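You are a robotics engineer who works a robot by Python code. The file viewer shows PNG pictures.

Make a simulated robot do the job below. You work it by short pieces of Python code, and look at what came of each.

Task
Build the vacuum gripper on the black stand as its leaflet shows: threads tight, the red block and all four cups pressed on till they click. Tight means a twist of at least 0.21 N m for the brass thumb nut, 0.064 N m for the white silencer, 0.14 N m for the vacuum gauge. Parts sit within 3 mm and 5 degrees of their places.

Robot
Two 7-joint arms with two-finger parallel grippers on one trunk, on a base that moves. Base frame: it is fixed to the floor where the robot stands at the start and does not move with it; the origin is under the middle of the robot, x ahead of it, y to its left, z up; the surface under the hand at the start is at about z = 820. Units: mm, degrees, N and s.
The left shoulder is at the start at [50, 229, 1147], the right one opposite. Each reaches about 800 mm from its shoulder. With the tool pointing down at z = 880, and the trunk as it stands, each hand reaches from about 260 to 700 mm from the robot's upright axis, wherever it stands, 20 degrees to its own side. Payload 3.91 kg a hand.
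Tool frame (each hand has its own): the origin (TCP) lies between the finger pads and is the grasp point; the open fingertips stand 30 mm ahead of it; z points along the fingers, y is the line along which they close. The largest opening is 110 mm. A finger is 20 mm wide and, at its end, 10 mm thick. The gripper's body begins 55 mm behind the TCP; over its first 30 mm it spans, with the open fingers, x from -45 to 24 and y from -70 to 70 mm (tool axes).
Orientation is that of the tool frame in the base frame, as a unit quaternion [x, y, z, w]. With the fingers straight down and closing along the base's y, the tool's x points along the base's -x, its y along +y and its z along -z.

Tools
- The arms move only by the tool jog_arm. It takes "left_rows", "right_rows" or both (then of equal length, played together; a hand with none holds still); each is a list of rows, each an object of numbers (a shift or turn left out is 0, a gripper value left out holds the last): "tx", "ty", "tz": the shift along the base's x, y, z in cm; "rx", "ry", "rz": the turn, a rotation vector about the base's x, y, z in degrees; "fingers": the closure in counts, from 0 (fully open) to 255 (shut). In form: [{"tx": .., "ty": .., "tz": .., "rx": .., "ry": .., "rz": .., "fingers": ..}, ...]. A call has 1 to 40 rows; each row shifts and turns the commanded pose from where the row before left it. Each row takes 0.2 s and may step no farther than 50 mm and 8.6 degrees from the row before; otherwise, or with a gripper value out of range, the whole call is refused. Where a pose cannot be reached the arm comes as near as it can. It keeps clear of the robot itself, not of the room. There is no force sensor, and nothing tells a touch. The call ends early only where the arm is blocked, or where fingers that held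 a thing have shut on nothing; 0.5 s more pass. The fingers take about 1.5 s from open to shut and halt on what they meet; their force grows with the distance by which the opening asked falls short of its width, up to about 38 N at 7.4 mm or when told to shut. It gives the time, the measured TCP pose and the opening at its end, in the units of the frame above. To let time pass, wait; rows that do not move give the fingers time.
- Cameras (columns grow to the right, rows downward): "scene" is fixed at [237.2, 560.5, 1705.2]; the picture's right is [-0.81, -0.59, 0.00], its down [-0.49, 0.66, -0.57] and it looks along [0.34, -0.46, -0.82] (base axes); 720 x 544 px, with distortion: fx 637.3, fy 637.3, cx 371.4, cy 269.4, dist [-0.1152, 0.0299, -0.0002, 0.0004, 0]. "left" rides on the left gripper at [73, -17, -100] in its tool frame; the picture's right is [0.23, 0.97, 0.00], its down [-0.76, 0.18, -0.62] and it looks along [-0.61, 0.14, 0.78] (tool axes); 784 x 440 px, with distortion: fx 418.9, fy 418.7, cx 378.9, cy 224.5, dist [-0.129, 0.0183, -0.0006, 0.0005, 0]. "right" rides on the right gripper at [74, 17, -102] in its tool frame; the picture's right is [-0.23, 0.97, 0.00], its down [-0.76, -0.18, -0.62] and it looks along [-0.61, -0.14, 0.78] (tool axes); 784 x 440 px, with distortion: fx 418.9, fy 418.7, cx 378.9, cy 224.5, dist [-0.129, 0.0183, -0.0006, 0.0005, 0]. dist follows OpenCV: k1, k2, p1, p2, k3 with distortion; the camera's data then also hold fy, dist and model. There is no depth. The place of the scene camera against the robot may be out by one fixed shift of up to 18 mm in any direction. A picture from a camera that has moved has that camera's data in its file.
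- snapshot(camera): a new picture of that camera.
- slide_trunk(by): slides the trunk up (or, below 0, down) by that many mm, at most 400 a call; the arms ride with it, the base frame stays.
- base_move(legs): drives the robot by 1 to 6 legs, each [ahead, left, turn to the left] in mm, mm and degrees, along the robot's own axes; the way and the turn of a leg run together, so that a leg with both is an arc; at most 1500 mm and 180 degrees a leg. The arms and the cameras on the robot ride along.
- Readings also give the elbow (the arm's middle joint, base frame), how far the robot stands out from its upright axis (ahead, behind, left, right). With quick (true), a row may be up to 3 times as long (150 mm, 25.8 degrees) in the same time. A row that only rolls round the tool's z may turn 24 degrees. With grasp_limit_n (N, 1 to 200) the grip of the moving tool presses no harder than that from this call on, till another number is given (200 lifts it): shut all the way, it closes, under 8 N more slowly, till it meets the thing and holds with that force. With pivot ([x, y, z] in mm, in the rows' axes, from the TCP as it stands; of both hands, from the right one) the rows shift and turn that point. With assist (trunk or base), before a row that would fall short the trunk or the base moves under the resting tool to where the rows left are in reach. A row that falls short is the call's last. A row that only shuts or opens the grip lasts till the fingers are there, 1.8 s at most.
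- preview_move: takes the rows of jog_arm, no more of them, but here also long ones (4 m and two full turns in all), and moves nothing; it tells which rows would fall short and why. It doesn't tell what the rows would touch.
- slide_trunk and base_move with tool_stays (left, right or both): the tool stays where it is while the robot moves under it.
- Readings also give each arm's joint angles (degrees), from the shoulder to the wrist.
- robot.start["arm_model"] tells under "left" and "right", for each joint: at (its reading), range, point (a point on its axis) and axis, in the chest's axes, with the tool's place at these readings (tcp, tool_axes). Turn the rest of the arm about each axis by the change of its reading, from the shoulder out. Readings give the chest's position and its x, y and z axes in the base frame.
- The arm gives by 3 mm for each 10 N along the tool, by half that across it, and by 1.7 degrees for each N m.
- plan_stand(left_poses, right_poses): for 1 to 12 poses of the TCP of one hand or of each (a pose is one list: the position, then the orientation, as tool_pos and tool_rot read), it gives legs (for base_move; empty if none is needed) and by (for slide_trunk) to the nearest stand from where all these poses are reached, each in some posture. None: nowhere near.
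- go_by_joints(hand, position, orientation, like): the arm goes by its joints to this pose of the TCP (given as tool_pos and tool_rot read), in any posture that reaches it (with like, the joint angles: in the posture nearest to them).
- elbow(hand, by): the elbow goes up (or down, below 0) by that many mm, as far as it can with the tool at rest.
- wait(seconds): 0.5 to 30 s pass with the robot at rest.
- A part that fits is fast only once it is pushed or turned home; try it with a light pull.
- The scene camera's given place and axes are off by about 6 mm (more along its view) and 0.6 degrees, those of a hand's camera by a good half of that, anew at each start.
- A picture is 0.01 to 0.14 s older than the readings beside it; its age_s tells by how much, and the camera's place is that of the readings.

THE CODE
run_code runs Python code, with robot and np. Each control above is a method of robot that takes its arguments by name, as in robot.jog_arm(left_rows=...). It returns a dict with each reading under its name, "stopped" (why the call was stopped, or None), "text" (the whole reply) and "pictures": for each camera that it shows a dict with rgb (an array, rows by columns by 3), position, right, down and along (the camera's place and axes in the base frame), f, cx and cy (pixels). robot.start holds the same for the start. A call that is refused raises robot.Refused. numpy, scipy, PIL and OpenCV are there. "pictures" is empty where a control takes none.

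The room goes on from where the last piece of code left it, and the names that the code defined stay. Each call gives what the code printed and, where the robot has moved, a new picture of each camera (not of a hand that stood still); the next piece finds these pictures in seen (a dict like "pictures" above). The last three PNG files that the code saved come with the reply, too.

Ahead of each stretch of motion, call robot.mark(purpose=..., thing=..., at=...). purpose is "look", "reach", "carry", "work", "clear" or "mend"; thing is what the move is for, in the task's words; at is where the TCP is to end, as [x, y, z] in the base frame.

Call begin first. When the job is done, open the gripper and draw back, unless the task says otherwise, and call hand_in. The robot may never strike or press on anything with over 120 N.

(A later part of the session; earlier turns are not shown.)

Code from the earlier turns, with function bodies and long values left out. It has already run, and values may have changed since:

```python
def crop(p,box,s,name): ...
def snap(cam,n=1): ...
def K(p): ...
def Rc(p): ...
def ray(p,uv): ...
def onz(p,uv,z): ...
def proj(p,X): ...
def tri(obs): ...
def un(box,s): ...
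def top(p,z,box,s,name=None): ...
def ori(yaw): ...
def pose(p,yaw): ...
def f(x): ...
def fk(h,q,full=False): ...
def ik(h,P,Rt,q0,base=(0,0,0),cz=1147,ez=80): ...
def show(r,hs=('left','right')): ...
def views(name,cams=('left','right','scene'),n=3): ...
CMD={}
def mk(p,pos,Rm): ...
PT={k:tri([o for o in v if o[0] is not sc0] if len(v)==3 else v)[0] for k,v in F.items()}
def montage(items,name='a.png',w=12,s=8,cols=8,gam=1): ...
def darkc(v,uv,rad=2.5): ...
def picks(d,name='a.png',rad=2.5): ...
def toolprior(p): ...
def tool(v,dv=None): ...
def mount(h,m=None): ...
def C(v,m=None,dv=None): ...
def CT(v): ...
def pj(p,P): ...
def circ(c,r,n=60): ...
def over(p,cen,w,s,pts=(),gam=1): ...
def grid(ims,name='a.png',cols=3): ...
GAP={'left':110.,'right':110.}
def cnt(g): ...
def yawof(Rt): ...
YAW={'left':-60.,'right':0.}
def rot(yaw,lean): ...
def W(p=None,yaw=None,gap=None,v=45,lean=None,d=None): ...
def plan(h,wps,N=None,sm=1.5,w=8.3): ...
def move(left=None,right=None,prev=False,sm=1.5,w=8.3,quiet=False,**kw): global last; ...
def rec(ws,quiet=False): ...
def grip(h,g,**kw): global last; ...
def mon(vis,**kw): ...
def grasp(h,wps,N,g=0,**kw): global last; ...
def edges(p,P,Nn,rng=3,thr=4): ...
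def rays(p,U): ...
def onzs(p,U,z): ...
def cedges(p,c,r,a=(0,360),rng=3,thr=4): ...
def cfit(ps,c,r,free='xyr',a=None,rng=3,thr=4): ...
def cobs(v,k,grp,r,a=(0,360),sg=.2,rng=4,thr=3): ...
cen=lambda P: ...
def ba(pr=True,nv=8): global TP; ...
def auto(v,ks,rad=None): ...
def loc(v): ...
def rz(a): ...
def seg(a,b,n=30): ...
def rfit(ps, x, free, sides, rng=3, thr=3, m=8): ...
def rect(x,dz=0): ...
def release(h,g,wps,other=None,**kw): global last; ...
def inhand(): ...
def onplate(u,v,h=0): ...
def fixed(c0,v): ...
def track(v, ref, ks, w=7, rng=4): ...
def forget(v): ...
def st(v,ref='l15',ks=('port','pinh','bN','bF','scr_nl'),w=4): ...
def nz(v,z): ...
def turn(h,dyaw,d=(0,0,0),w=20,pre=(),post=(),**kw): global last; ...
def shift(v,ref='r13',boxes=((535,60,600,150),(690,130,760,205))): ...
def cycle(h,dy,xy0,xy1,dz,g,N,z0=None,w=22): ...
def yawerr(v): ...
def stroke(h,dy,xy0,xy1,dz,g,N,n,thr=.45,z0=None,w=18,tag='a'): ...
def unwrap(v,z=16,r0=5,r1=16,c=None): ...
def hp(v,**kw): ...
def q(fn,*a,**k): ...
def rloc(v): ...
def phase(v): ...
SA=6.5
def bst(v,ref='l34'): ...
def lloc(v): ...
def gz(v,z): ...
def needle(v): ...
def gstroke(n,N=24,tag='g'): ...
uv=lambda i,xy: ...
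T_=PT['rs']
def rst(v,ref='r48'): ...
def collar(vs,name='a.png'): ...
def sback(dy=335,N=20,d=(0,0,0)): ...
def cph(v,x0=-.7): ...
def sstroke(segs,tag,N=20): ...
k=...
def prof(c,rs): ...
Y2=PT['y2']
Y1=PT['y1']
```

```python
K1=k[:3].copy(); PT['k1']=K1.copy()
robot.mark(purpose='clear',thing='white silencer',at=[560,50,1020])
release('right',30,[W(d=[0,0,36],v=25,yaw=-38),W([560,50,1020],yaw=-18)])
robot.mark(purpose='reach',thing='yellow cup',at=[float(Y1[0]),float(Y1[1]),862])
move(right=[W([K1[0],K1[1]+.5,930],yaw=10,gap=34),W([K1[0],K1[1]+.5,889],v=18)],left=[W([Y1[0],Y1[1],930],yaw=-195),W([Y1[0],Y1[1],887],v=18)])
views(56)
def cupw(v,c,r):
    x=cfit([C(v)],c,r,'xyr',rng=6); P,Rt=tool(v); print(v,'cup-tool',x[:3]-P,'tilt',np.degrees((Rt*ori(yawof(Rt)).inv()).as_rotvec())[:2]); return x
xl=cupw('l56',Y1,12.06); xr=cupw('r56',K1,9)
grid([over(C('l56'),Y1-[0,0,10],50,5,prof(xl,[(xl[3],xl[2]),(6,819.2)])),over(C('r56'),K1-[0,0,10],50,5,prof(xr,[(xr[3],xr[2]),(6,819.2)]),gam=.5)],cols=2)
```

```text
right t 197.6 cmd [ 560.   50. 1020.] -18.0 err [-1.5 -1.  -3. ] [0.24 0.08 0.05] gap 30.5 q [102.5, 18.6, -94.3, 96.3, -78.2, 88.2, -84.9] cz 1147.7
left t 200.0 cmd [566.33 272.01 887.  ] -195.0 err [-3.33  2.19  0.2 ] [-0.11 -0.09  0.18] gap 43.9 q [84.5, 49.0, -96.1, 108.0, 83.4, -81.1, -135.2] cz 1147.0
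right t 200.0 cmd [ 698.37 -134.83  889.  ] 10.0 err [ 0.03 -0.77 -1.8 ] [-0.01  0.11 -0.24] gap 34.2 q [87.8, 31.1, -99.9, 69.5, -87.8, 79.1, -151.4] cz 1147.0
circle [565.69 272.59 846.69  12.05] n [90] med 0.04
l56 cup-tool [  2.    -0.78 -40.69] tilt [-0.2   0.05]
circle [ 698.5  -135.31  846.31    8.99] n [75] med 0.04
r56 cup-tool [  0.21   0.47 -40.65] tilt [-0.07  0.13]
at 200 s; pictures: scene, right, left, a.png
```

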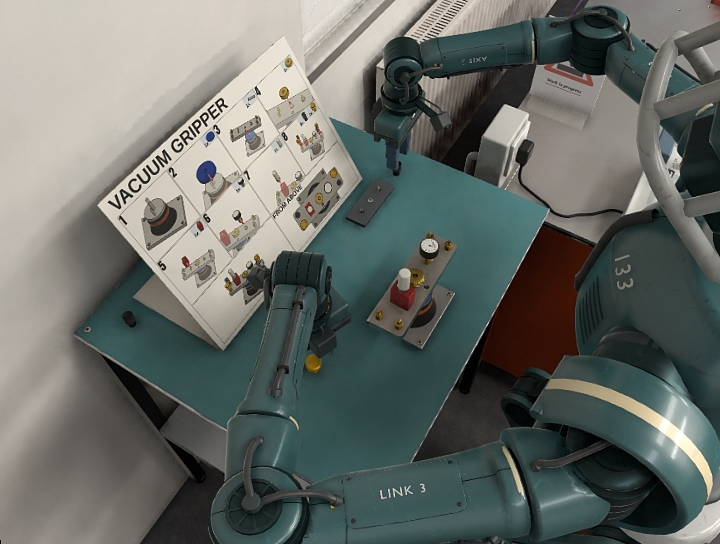

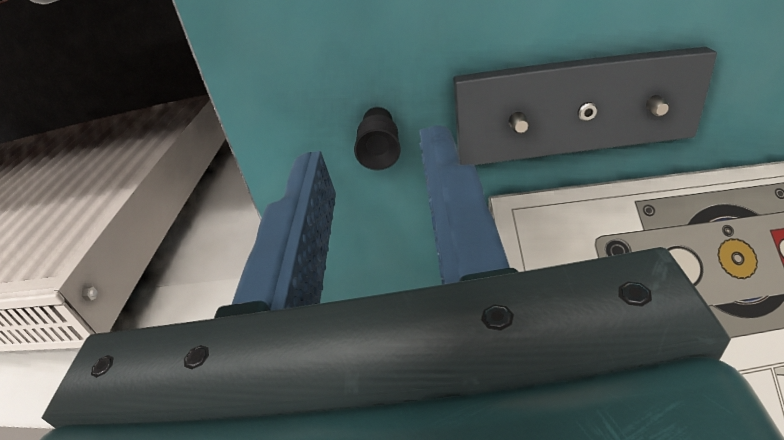

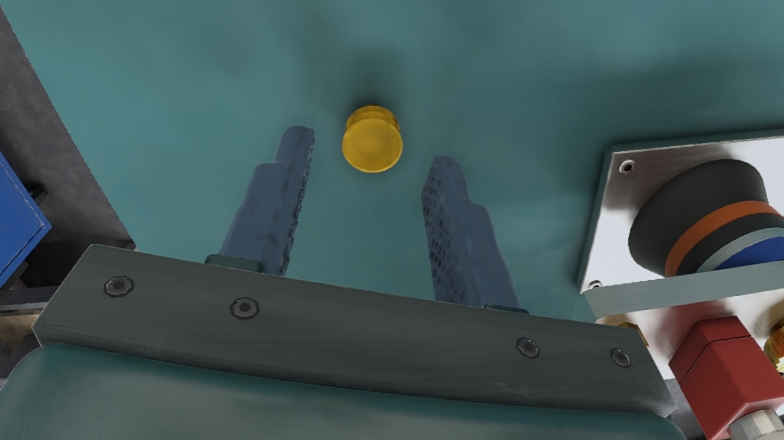

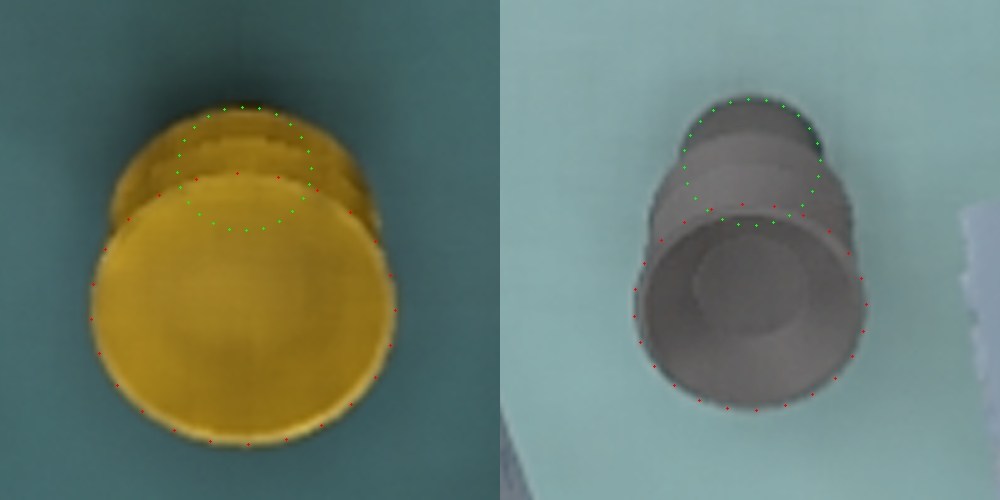

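```python
CMD['left'][0]+=[-1.5,.8,0]; CMD['right'][0]+=[0,-.8,-1.8]
move(left=[W(d=[2.0,-.8,-26.7],v=12,gap=34)],right=[W(d=[.2,.6,-26.7],v=12,gap=28)],sm=1)
views(57,('left','right'))
def cuph(v,r,z=14,free='xyz',a=None): return cfit([CT(v)],[0,0,z],r,free,rng=6,a=a)
hl=cuph('l57',12.05); hr=cuph('r57',9,free='xyr',a=[(50,310)])
```

```text
left t 201.3 cmd [566.83 272.01 860.3 ] -195.0 err [-0.13  0.99  1.5 ] [-0.23 -0.07  0.18] gap 33.5 q [81.6, 47.8, -97.2, 106.0, 80.8, -78.5, -135.5] cz 1147.0
right t 201.3 cmd [ 698.57 -135.03  860.5 ] 10.0 err [-0.37 -0.27 -1.3 ] [-0.01  0.11 -0.24] gap 29.6 q [85.1, 30.2, -100.5, 67.8, -89.0, 76.5, -151.8] cz 1147.0
circle [-1.05 -0.94 14.66 12.05] n [90] med 0.04
circle [-0.55 -0.62 14.    9.04] n [65] med 0.03
at 201 s; pictures: scene, right, left
```

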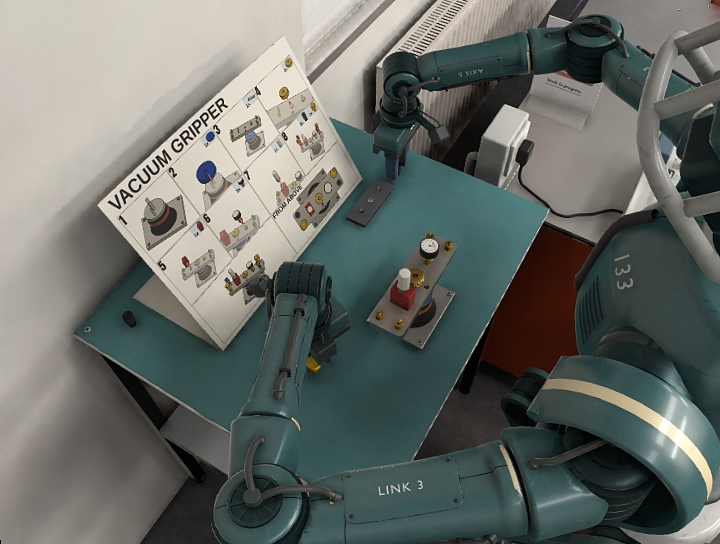

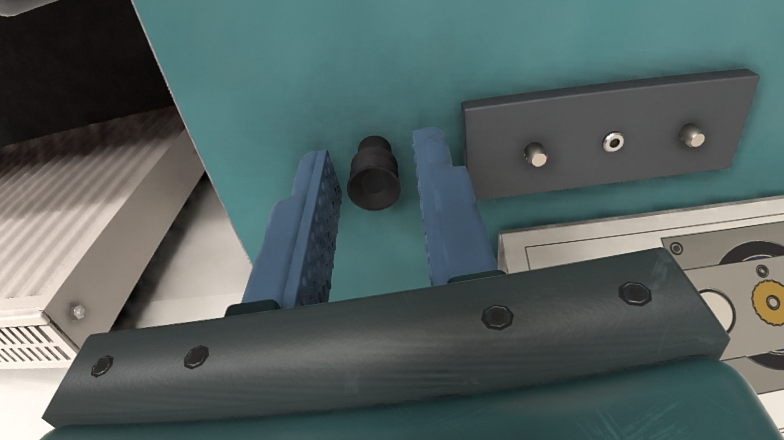

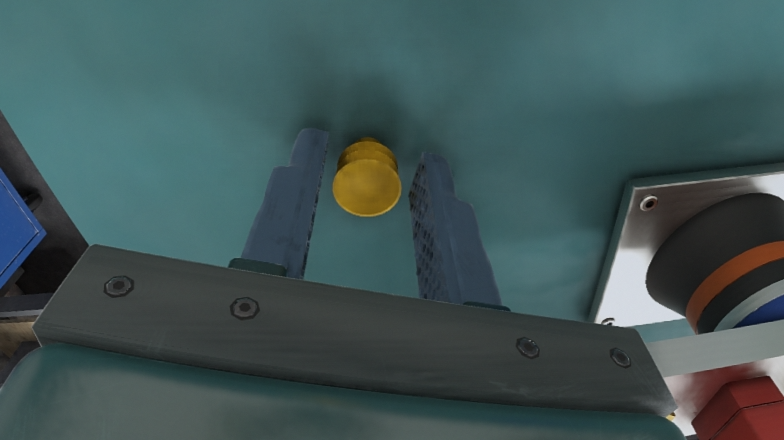

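```python
dl=ori(YAW['left']).apply([hl[0],hl[1]-.08,0]); dr=ori(YAW['right']).apply([hr[0]+.2,hr[1]+.18,0])
row=lambda d:dict(tx=float(d[0]/10),ty=float(d[1]/10),tz=float(d[2]/10))
last=robot.jog_arm(left_rows=[row(dl),dict(fingers=255)],right_rows=[row(dr),dict(fingers=255)],grasp_limit_n=32)
CMD['left'][0]+=dl;CMD['right'][0]+=dr;GAP['left']=last['left_finger_gap'];GAP['right']=last['right_finger_gap'];rec(['left','right'])
views(58,('left','right'))
hl2=cuph('l58',12.05,a=[(-50,310)]); hr2=cuph('r58',9,free='xy',a=[(120,240)])
def tprof(c,rs): return [circ([c[0],c[1],c[2]+z],r,24) for r,z in rs]
grid([over(CT(v),[0,0,25],48,4,tprof(x,[(x[3],0),(6.1,27.5)]),gam=g) for v,x,g in(('l57',hl,.8),('l58',hl2,.8),('r57',hr,.5),('r58',hr2,.5))],cols=4)
```

```text
left t 202.6 cmd [566.08 273.27 860.3 ] -195.0 err [-0.28 -0.97  0.5 ] [-0.11 -0.09  0.18] gap 22.3 q [81.6, 48.2, -97.2, 106.3, 80.8, -78.5, -135.5] cz 1147.0
right t 202.6 cmd [ 698.99 -135.4   860.5 ] 10.0 err [-0.29 -0.7  -0.3 ] [-0.02  0.23 -0.24] gap 15.8 q [85.1, 30.2, -100.5, 67.7, -89.0, 76.5, -152.0] cz 1147.0
circle [ 0.34 -0.03 14.67 12.05] n [76] med 0.05
circle [-0.42 -0.09 14.    9.  ] n [26] med 0.04
at 203 s; pictures: scene, right, left, a.png
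```

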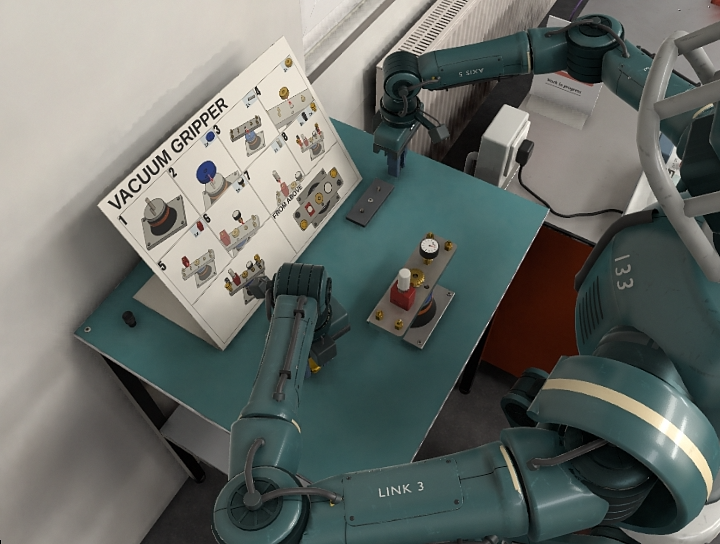

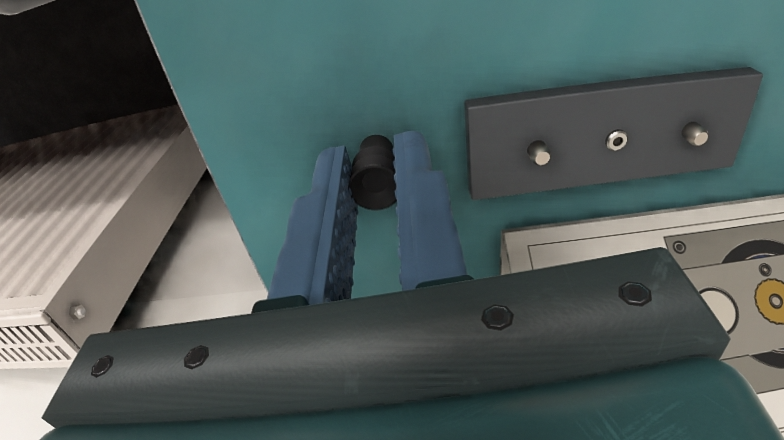

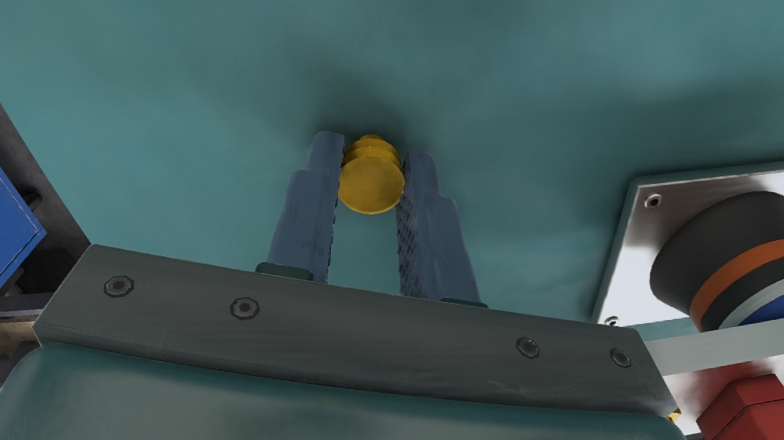

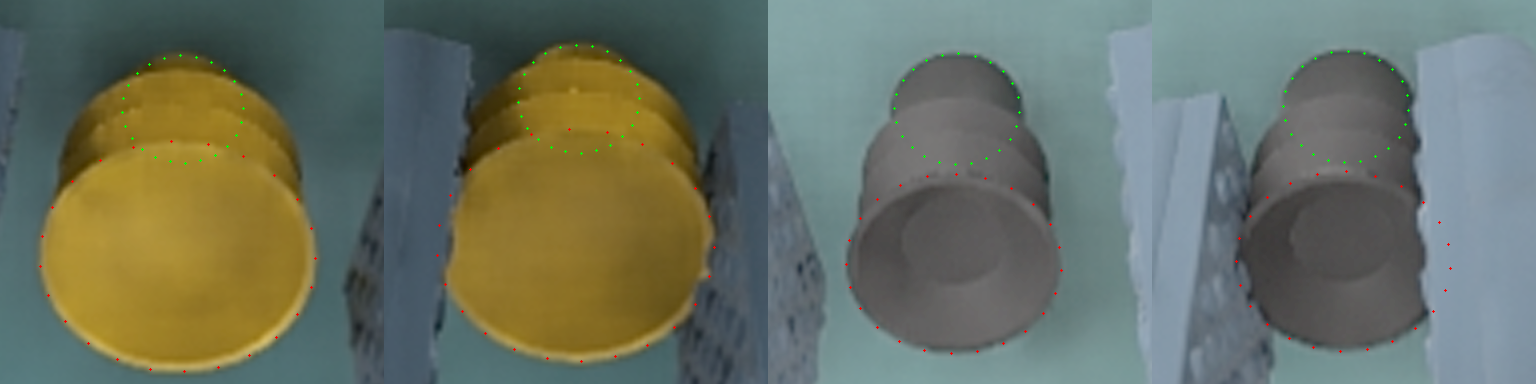

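```python
offl=np.array([hl2[0],hl2[1],hl2[2]+27.5]); offr=np.array([hr2[0],-.15,14+27.5])
T_=PT['pFR']; tg=np.array([T_[0],T_[1]+.3,T_[2]+offl[2]+5])
robot.mark(purpose='carry',thing='yellow cup',at=[float(tg[0]),float(tg[1]),954])
move(left=[W(d=[0,0,25],v=16),W([590,190,992],yaw=-203),W([582,90,994],yaw=-210),W([tg[0],tg[1],992],yaw=-213.5),W(tg,v=12)],right=[W(d=[0,0,25],v=16),W([655,-170,985],yaw=22)])
views(59)
mon({'l59':'pNR pFR nut2 scr_nr scr_nl scr_fl scr_fr pFL'},w=20,s=7,cols=4)
grid([over(CT(v),[0,0,25],48,4,tprof(x,[(x[3],0),(6.1,27.5)]),gam=g) for v,x,g in(('l59',hl2,.8),('r59',hr2,.5))],'b.png',cols=2)
```

```text
left t 205.7 cmd [532.54  14.54 966.59] -213.5 err [ 0.36 -1.64 -0.09] [-0.03 -0.21  0.04] gap 22.3 q [92.6, 6.1, -90.9, 91.7, 92.6, -89.2, -127.9] cz 1146.2
right t 205.7 cmd [ 655. -170.  985.] 22.0 err [ 0.  -0.9  1. ] [ 0.11  0.02 -0.21] gap 15.8 q [98.2, 43.0, -97.1, 85.3, -83.9, 88.9, -159.9] cz 1146.2
at 206 s; pictures: scene, right, left, a.png, b.png
```

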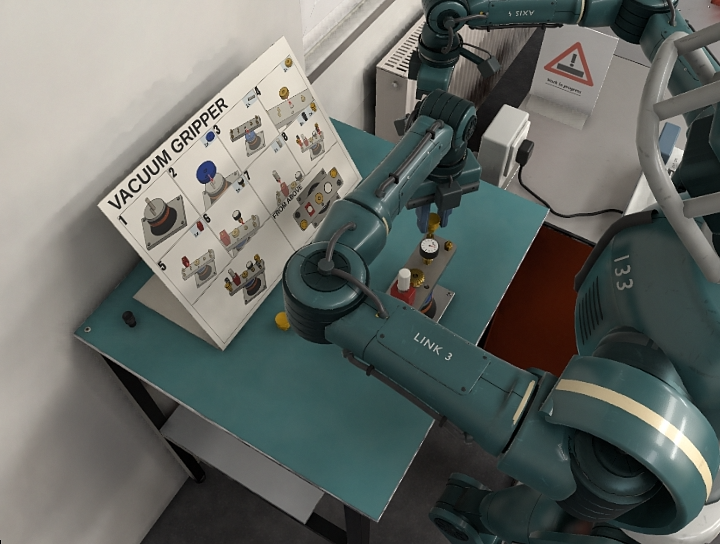

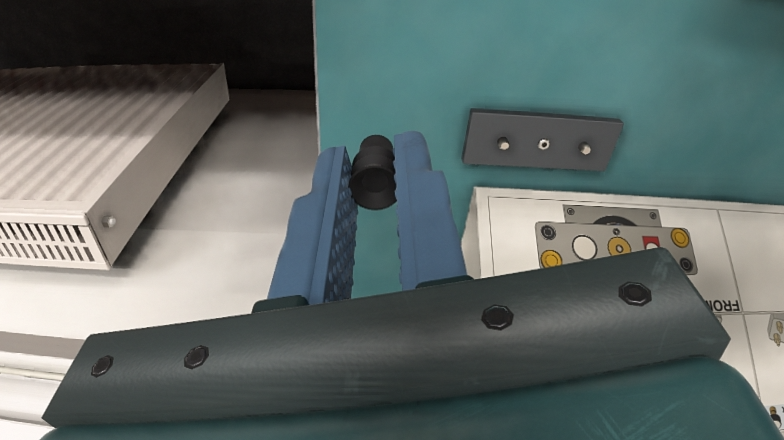

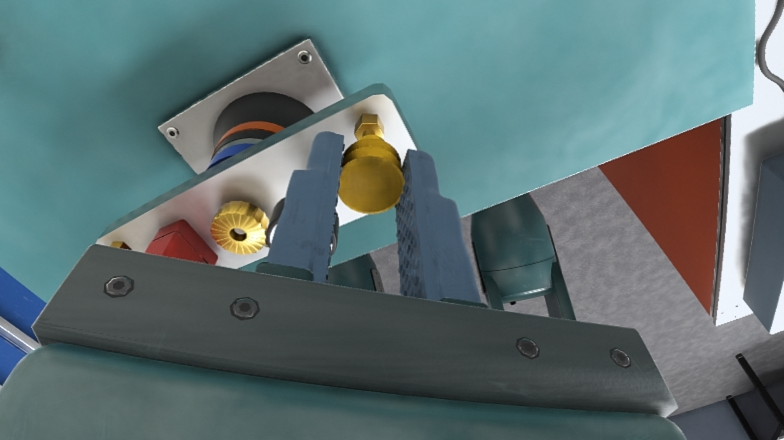

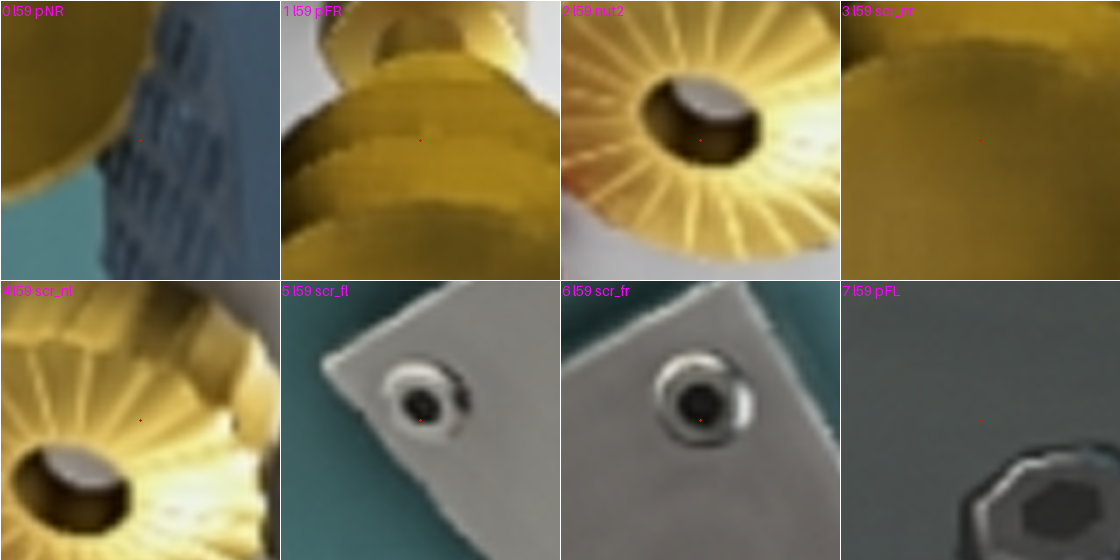

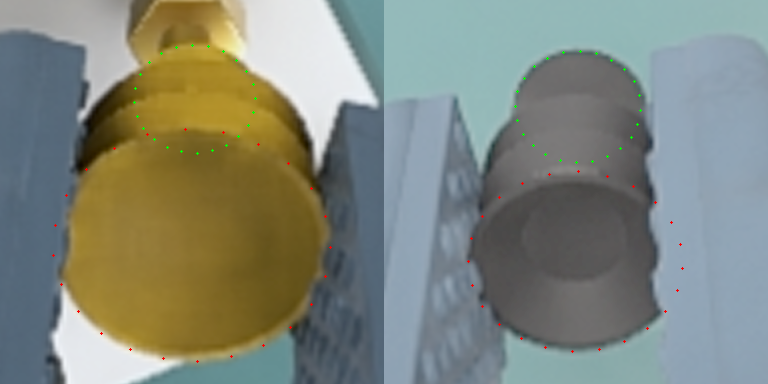

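```python
picks({5:(421,406),6:(701,404)},rad=4.3); q(loc,'l59'); q(cobs,'l59','nut2','nuth',4.3,rng=2,sg=.2); loc('l59')
P,Rt=tool('l59'); dc=P+Rt.apply(offl); e=dc-T_; print(dc,e)
def cst(v,ref,ks,off_,nut=True):
    q(track,v,ref,ks,w=6,rng=5); q(loc,v)
    if nut: q(cobs,v,'nut2',None,4.3,rng=2,sg=.2)
    loc(v); forget(v); P,Rt=tool(v); print('cup bottom',P+Rt.apply(off_))
if np.abs(e[:2]).max()<2.5:
    move(left=[W(d=[-e[0],-e[1],-(e[2]-2)],v=3),W(d=[0,0,-10],v=3.5)],sm=.6)
    views(60,('left','scene')); cst('l60','l59',['scr_fl','scr_fr'],offl); cuph('l60',12.05,a=[(-50,310)])
    grid([over(CT(v),[0,0,32],60,4,tprof(hl2,[(12,0),(6.1,27.5)]),gam=.8) for v in('l59','l60')],'b.png',cols=2)
```

```text
l59 d [-0.81  0.35  0.9   0.01  0.01  0.01] res [ 0.01  0.15  0.14 -0.07 -0.12  0.25] tool-cmd [ 0.63 -1.54  1.33] [-0.05 -0.11  0.01]
[533.48  12.8  925.75] [ 0.94 -1.43  6.33]
left t 207.2 cmd [531.61  15.97 952.26] -213.5 err [-0.21 -1.27  0.74] [-0.07 -0.32  0.04] gap 22.3 q [91.2, 6.3, -92.0, 92.2, 91.1, -88.0, -127.7] cz 1146.3
l60 d [-0.33 -0.27  0.12  0.    0.    0.  ] res [-0.17  0.04  0.13 -0.01  0.1   0.05] tool-cmd [ 0.65 -1.41  1.21] [-0.01 -0.18  0.04]
cup bottom [532.61  14.39 911.3 ]
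circle [-0.2   0.14 15.66 12.05] n [79] med 0.08
at 207 s; pictures: scene, left, b.png
```

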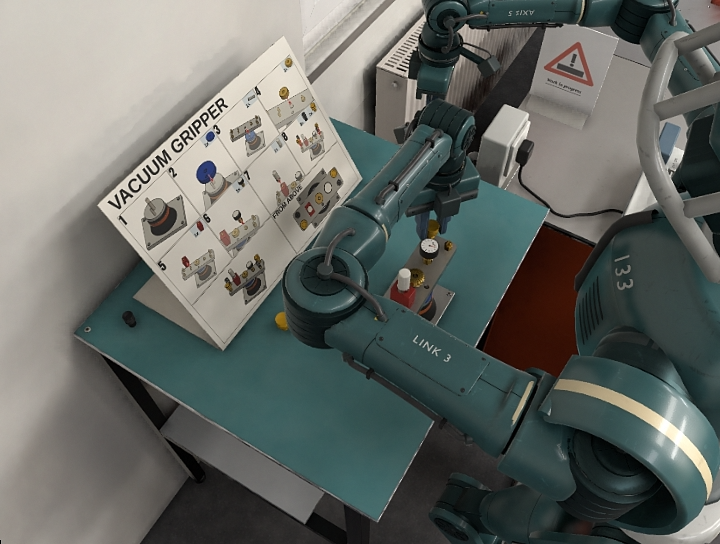

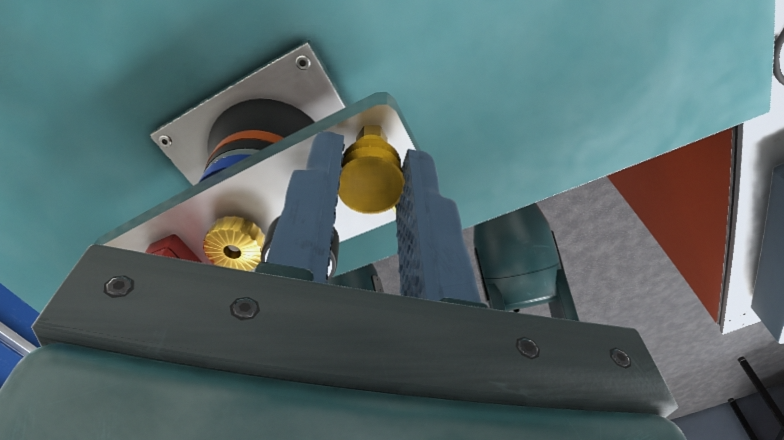

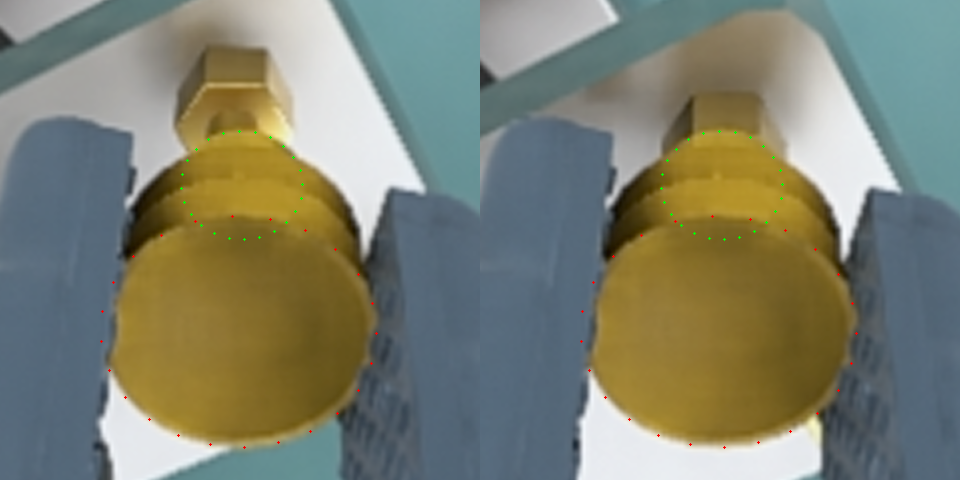

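```python
robot.mark(purpose='work',thing='yellow cup',at=[533,14,952])
move(left=[W(d=[0,0,-8],v=3)],sm=.6)
views(61,('left','scene')); cst('l61','l59',['scr_fl','scr_fr'],offl)
def hexa(k,h,r=6.9,a0=0):
    c=PT[k]; a=np.radians(SA+a0+60*np.arange(7)); P=np.c_[c[0]+r*np.cos(a),c[1]+r*np.sin(a),0*a+901.5+h]
    return np.vstack([seg(p,q_,5) for p,q_ in zip(P,P[1:])])
grid([over(C(v),T_-[0,0,8],35,7,[hexa('pFR',0),hexa('pFR',9)],gam=.8) for v in('l59','l60','l61')]+[over(CT(v),[0,0,32],49,5,tprof(hl2,[(12,0),(6.1,27.5)]),gam=.8) for v in('l59','l60','l61')],'b.png',cols=3)
```

```text
left t 208.1 cmd [531.61  15.97 944.26] -213.5 err [-0.21 -1.27  8.54] [-0.21 -0.4   0.04] gap 22.3 q [91.0, 6.4, -92.0, 92.2, 90.8, -87.9, -127.7] cz 1145.6
l61 d [-0.07 -0.26 -0.18  0.    0.01 -0.01] res [-0.52  0.15  0.5   0.3   0.04 -0.24] tool-cmd [ 0.58 -1.37  8.88] [-0.19 -0.32  0.04]
cup bottom [532.65  14.31 910.97]
at 208 s; pictures: scene, b.png
```

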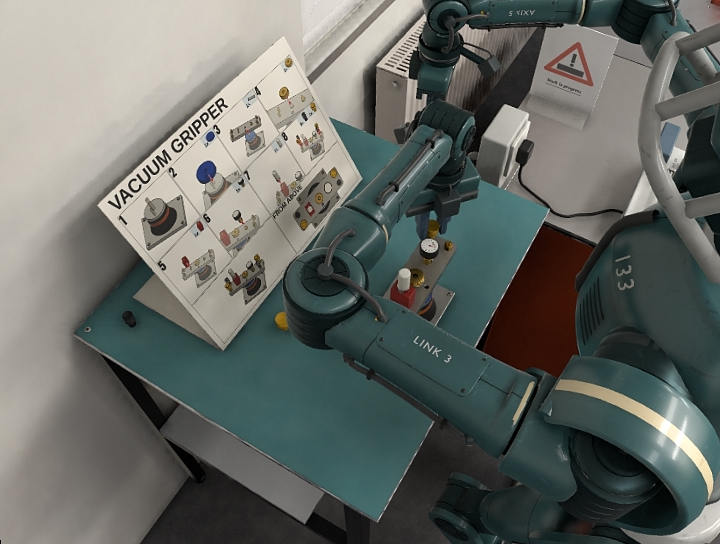

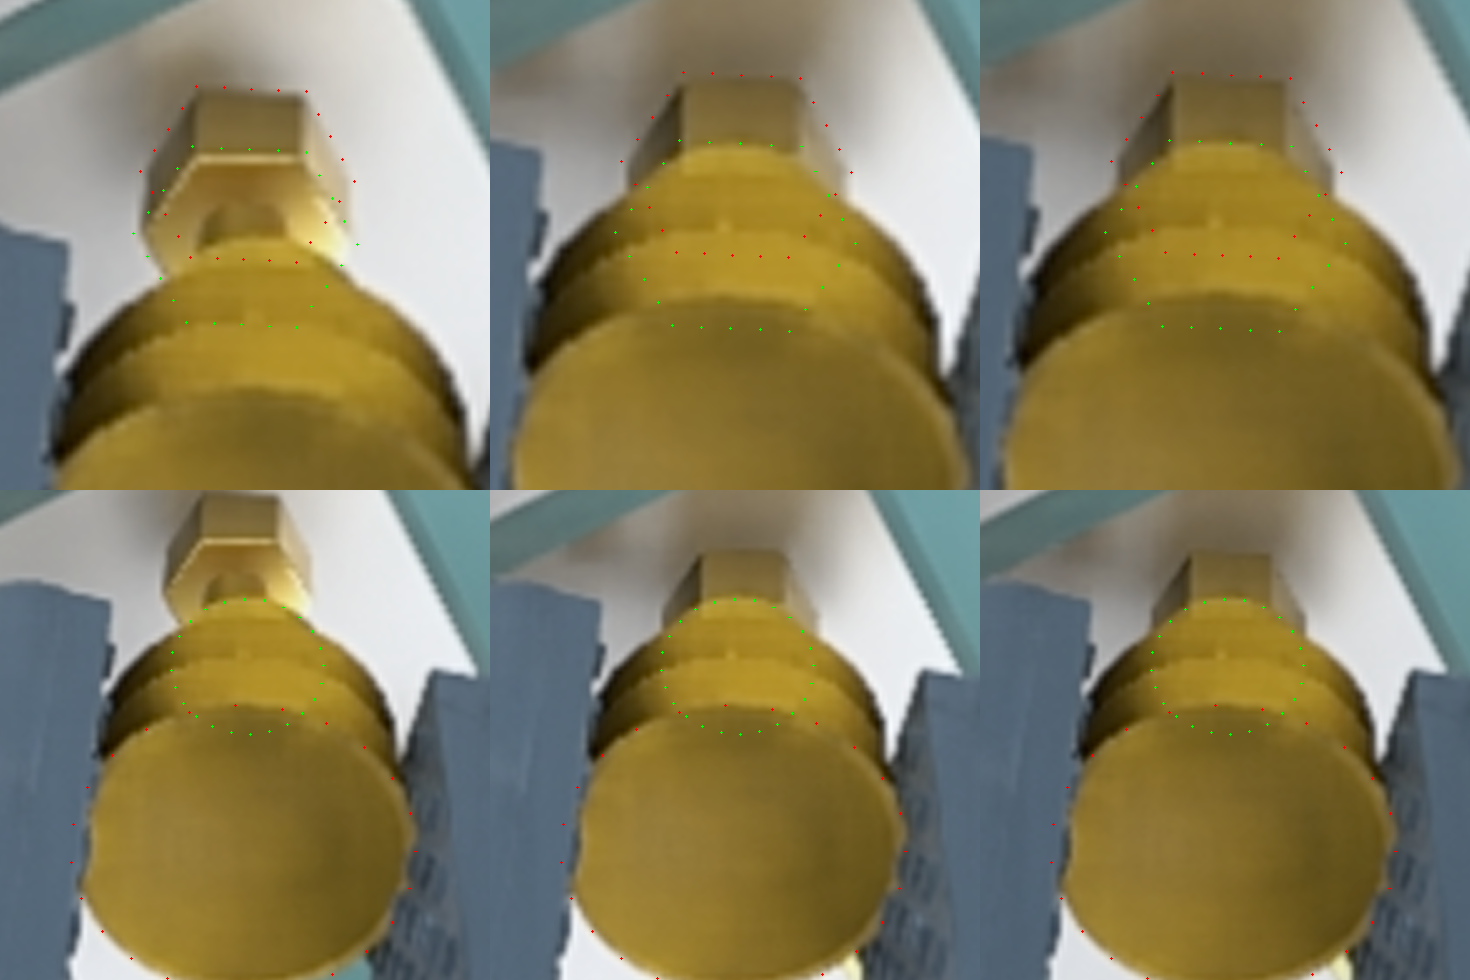

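```python
move(left=[W(d=[0,0,9.7],v=6)],sm=.6)
views(62,('left','scene')); cst('l62','l59',['scr_fl','scr_fr'],offl)
grid([over(CT(v),[0,0,32],49,5,tprof(hl2,[(12,0),(6.1,27.5)]),gam=.8) for v in('l61','l62')],'b.png',cols=2)
```

```text
left t 209.2 cmd [531.61  15.97 953.96] -213.5 err [-0.21 -1.27 -1.06] [-0.29 -0.25 -0.11] gap 22.3 q [91.2, 6.5, -92.5, 92.4, 91.0, -87.3, -127.7] cz 1148.5
l62 d [-0.04 -0.21 -0.24  0.01 -0.    0.  ] res [-0.32  0.21 -0.01  0.08  0.2  -0.18] tool-cmd [ 0.62 -1.34 -0.8 ] [-0.2  -0.2  -0.02]
cup bottom [532.6   14.32 910.99]
at 209 s; pictures: scene, b.png
```

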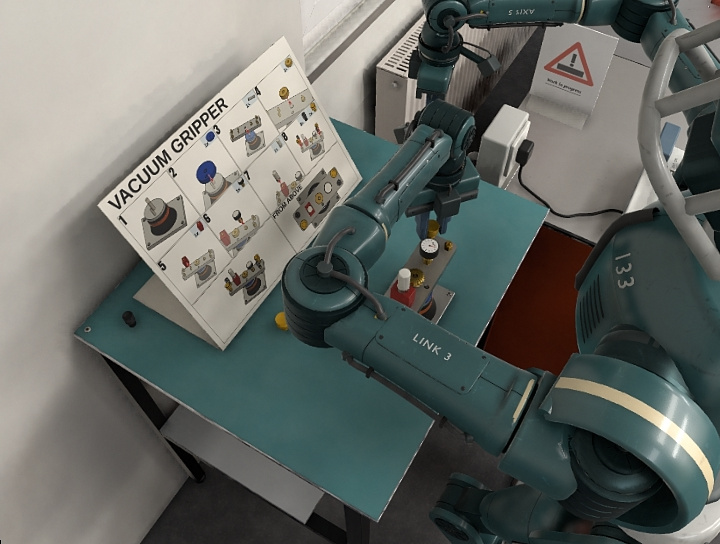

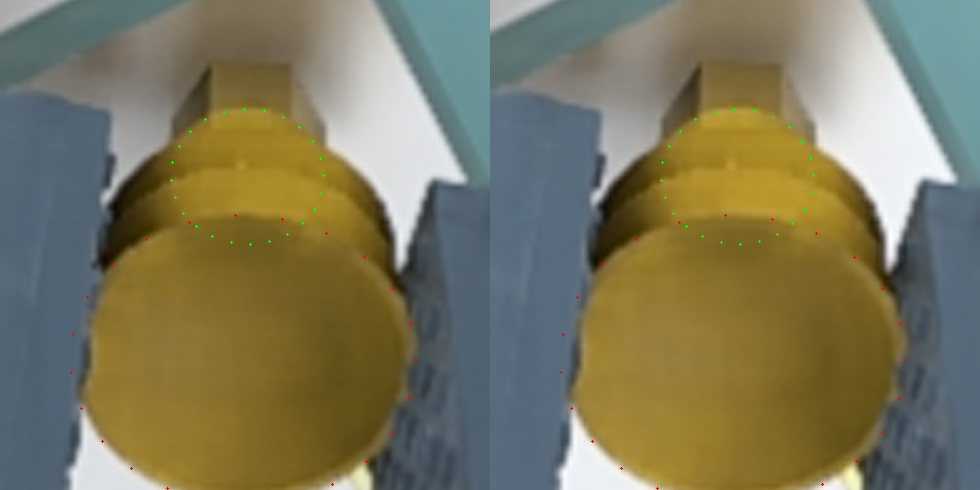

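```python
robot.mark(purpose='clear',thing='yellow cup',at=[605,135,995])
release('left',31,[W(d=[0,0,34],v=22),W([605,135,995],yaw=-214,gap=40)])
T_=PT['pNR']; tg=np.array([T_[0]+.2,T_[1]+.4,T_[2]+offr[2]+6])
robot.mark(purpose='carry',thing='black cup',at=[float(tg[0]),float(tg[1]),953])
move(left=[W([Y2[0],Y2[1],935],yaw=-215),W([Y2[0],Y2[1],886],v=18)],right=[W([tg[0],tg[1]-4,1000],yaw=31.5),W([tg[0],tg[1],985],v=15),W(tg,v=12)])
views(63)
xl=cupw('l63',Y2,12.06)
PT['gtop']=np.array([512.1,52.1,943.8]); PT['cFR']=np.array([532.55,14.3,938.8])
mon({'r63':'scr_nr scr_nl gtop cFR nut2 hscr'},w=30,s=5,cols=6)
grid([over(CT('r63'),[0,0,32],60,4,tprof(hr2,[(9,0),(6.1,27.5)]),gam=.6)],'b.png',cols=1)
```

```text
left t 211.4 cmd [605. 135. 995.] -214.0 err [-0.5 -1.3 -0.8] [-0.25 -0.14 -0.08] gap 40.3 q [94.6, 23.4, -89.5, 90.6, 94.4, -92.0, -146.7] cz 1146.0
left t 213.8 cmd [650.99 243.08 886.  ] -215.0 err [-0.49  0.22  0.7 ] [-0.07  0.04  0.09] gap 40.3 q [85.1, 34.4, -95.6, 84.0, 87.1, -81.2, -165.0] cz 1148.0
right t 213.8 cmd [500.94  11.1  966.93] 31.5 err [-3.64  0.7   0.37] [ 0.25 -0.05 -0.18] gap 15.8 q [98.1, 27.8, -96.9, 115.0, -84.8, 83.9, -124.8] cz 1148.0
circle [651.77 243.85 846.69  12.01] n [88] med 0.04
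l63 cup-tool [  0.15   1.48 -40.25] tilt [-0.1   0.18]
at 214 s; pictures: scene, right, left, a.png, b.png
```

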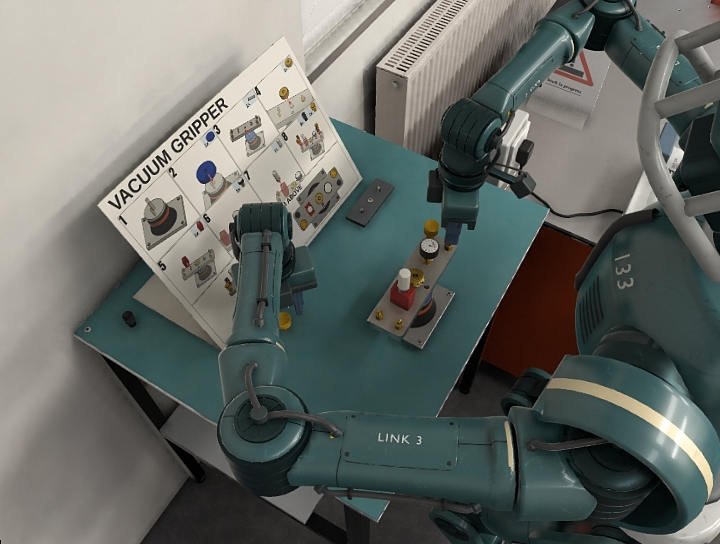

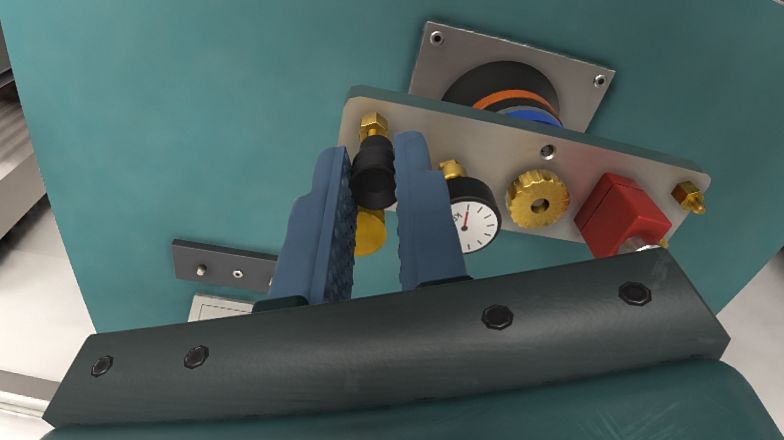

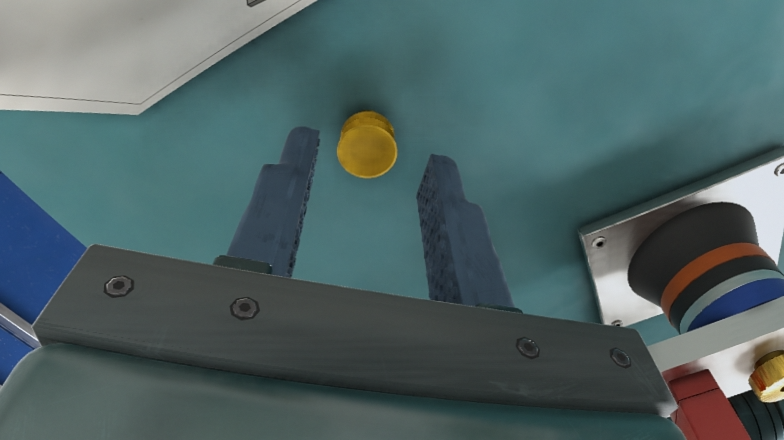

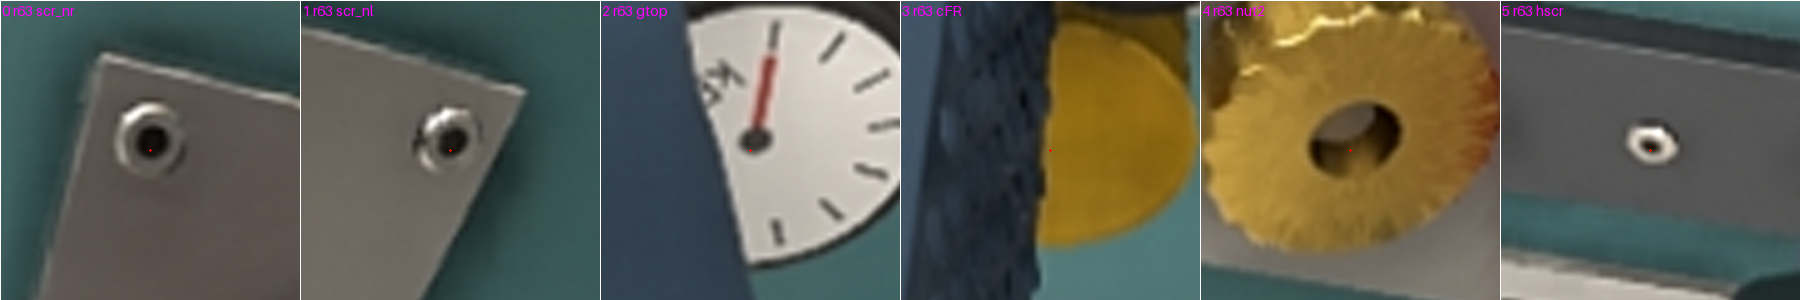

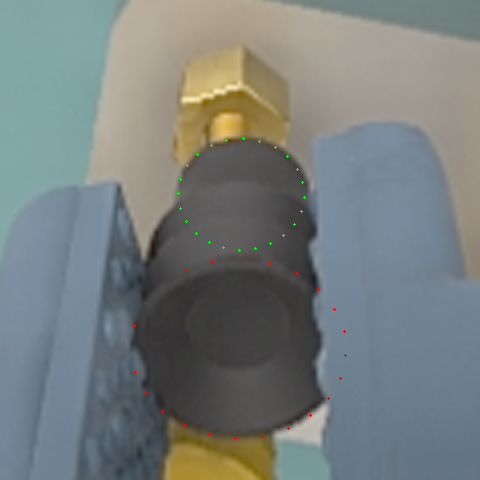

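```python
picks({0:(152,142),1:(451,141)},rad=4.3); picks({5:(1651,145)},rad=2.8); q(loc,'r63'); q(cobs,'r63','nut2','nuth',4.3,rng=2,sg=.2); loc('r63')
P,Rt=tool('r63'); dc=P+Rt.apply(offr); e=dc-T_; print(dc,e)
if np.abs(e[:2]).max()<3:
    move(right=[W(d=[-e[0],-e[1],-(e[2]-2.5)],v=3),W(d=[0,0,-10.5],v=3.5)],sm=.6)
    views(64,('right','scene')); cst('r64','r63',['scr_nl','scr_nr'],offr)
    grid([over(CT(v),[0,0,32],60,4,tprof(hr2,[(9,0),(6.1,27.5)]),gam=.6) for v in('r63','r64')],'b.png',cols=2)
```

```text
r63 d [ 0.95  0.02  0.21  0.03  0.02 -0.02] res [ 0.11 -0.15  0.23  0.09  0.17 -0.2  -0.35  0.3 ] tool-cmd [-2.15  0.01  0.49] [ 0.23  0.06 -0.22]
[499.19  11.36 925.93] [-1.55  0.66  6.49]
right t 215.2 cmd [502.49  10.43 952.44] 31.5 err [-1.19  0.37  7.26] [ 0.39 -0.13 -0.18] gap 15.8 q [97.1, 27.9, -97.6, 114.4, -86.0, 83.3, -125.4] cz 1148.7
r64 d [ 0.98 -0.3   0.42  0.   -0.01 -0.  ] res [ 0.24 -0.19 -0.31  0.2  -0.08  0.17] tool-cmd [-0.21 -0.58  7.22] [ 0.29 -0.14 -0.22]
cup bottom [502.82  10.15 918.16]
at 215 s; pictures: scene, right, b.png
```

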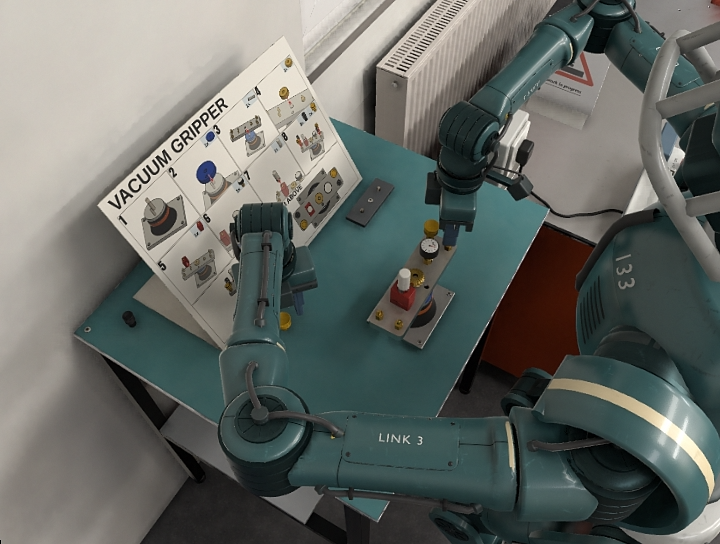

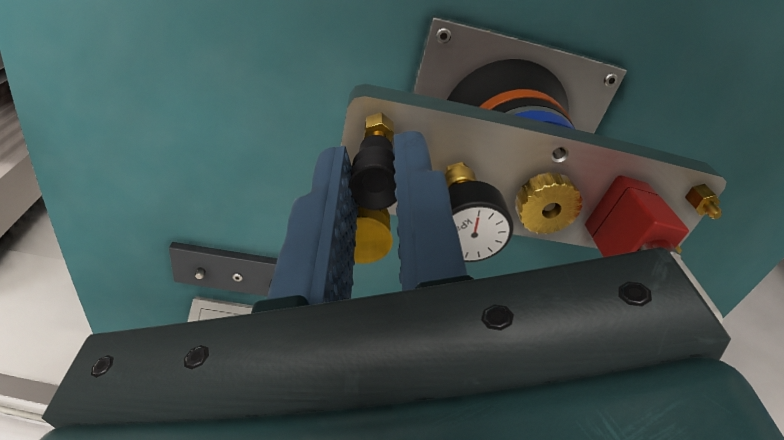

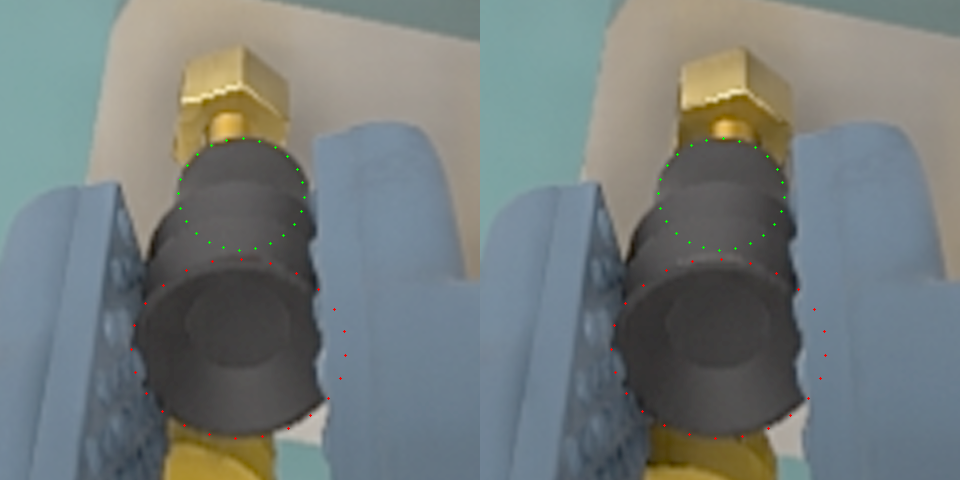

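```python
robot.mark(purpose='mend',thing='black cup',at=[501,11,962])
move(right=[W(d=[0,0,9],v=6),W(d=[-1.7,.5,.6],v=2)],sm=.6)
views(65,('right',)); cst('r65','r63',['scr_nl','scr_nr'],offr)
P,Rt=tool('r65'); e=P+Rt.apply(offr)-T_; print(e)
grid([over(CT(v),[0,0,32],60,4,tprof(hr2,[(9,0),(6.1,27.5)]),gam=.6) for v in('r63','r65')],'b.png',cols=2)
```

```text
right t 216.3 cmd [500.79  10.93 962.04] 31.5 err [ 0.51 -0.83  0.16] [ 0.22  0.06 -0.18] gap 15.8 q [97.4, 27.9, -97.2, 114.7, -85.5, 83.6, -125.1] cz 1147.7
r65 d [0.11 0.   0.87 0.01 0.01 0.01] res [ 0.32 -0.27 -0.37 -0.15  0.05  0.31] tool-cmd [ 0.37 -0.6   0.1 ] [ 0.22  0.05 -0.23]
cup bottom [501.56  10.58 920.64]
[ 0.82 -0.12  1.21]
at 216 s; pictures: scene, b.png
```

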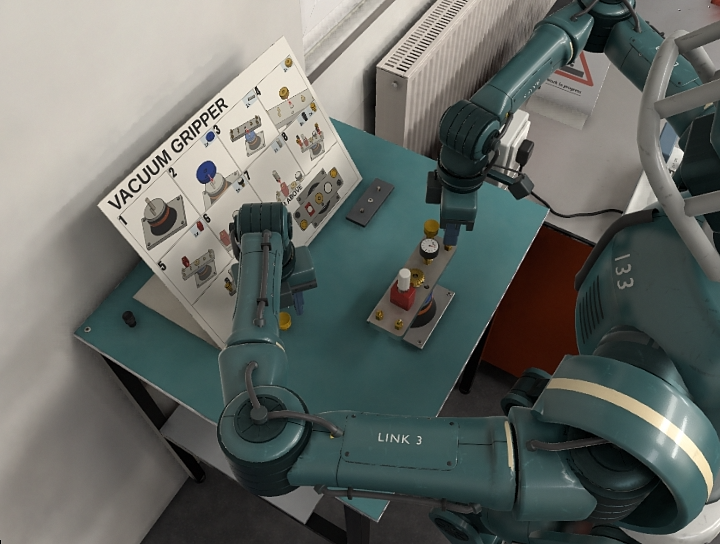

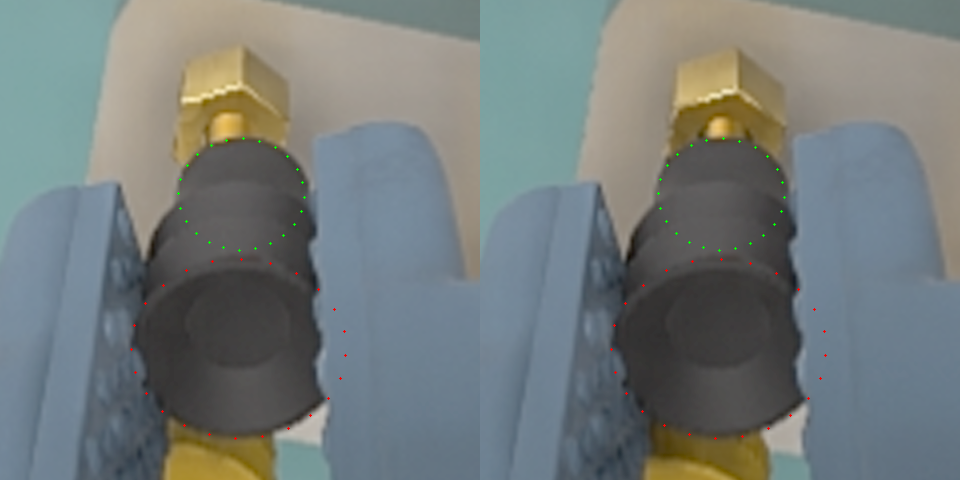

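```python
robot.mark(purpose='carry',thing='black cup',at=[501,11,953])
move(right=[W(d=[-.7,.05,-.7],v=1.5),W(d=[0,0,-4.8],v=3)],sm=.5)
views(66,('right',)); cst('r66','r63',['scr_nl','scr_nr'],offr)
P,Rt=tool('r66'); e=P+Rt.apply(offr)-T_; print(e)
if e[2]<-3:
    robot.mark(purpose='work',thing='black cup',at=[501,11,953])
    move(right=[W(d=[0,0,-(8.4+e[2])-7.2],v=3.5)],sm=.6)
    views(67,('right','scene')); cst('r67','r63',['scr_nl','scr_nr'],offr)
    grid([over(CT(v),[0,0,32],60,4,tprof(hr2,[(9,0),(6.1,27.5)]),gam=.6) for v in('r66','r67')],'b.png',cols=2)
```

```text
right t 217.2 cmd [500.09  10.98 956.54] 31.5 err [ 0.31 -0.28 -0.24] [ 0.25 -0.05 -0.18] gap 15.8 q [96.9, 27.8, -97.7, 114.9, -86.4, 83.2, -124.7] cz 1147.7
r66 d [ 0.35 -0.13  0.43  0.01  0.01 -0.01] res [ 0.25 -0.11  0.1  -0.21 -0.21  0.26] tool-cmd [ 0.21 -0.4   0.31] [ 0.2  -0.12 -0.23]
cup bottom [500.82  10.82 915.35]
[ 0.08  0.12 -4.08]
right t 218.3 cmd [500.09  10.98 945.02] 31.5 err [ 0.61 -1.28  5.88] [ 0.2  -0.3  -0.29] gap 15.8 q [96.3, 27.6, -98.1, 114.7, -87.3, 82.8, -124.7] cz 1149.1
r67 d [-0.49  0.98  1.15  0.01  0.02  0.  ] res [-0.15 -0.22  0.14 -0.47  0.22  0.4 ] tool-cmd [ 0.48 -0.39  6.94] [ 0.17 -0.26 -0.34]
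cup bottom [501.19  10.8  910.46]
at 218 s; pictures: scene, right, b.png
```

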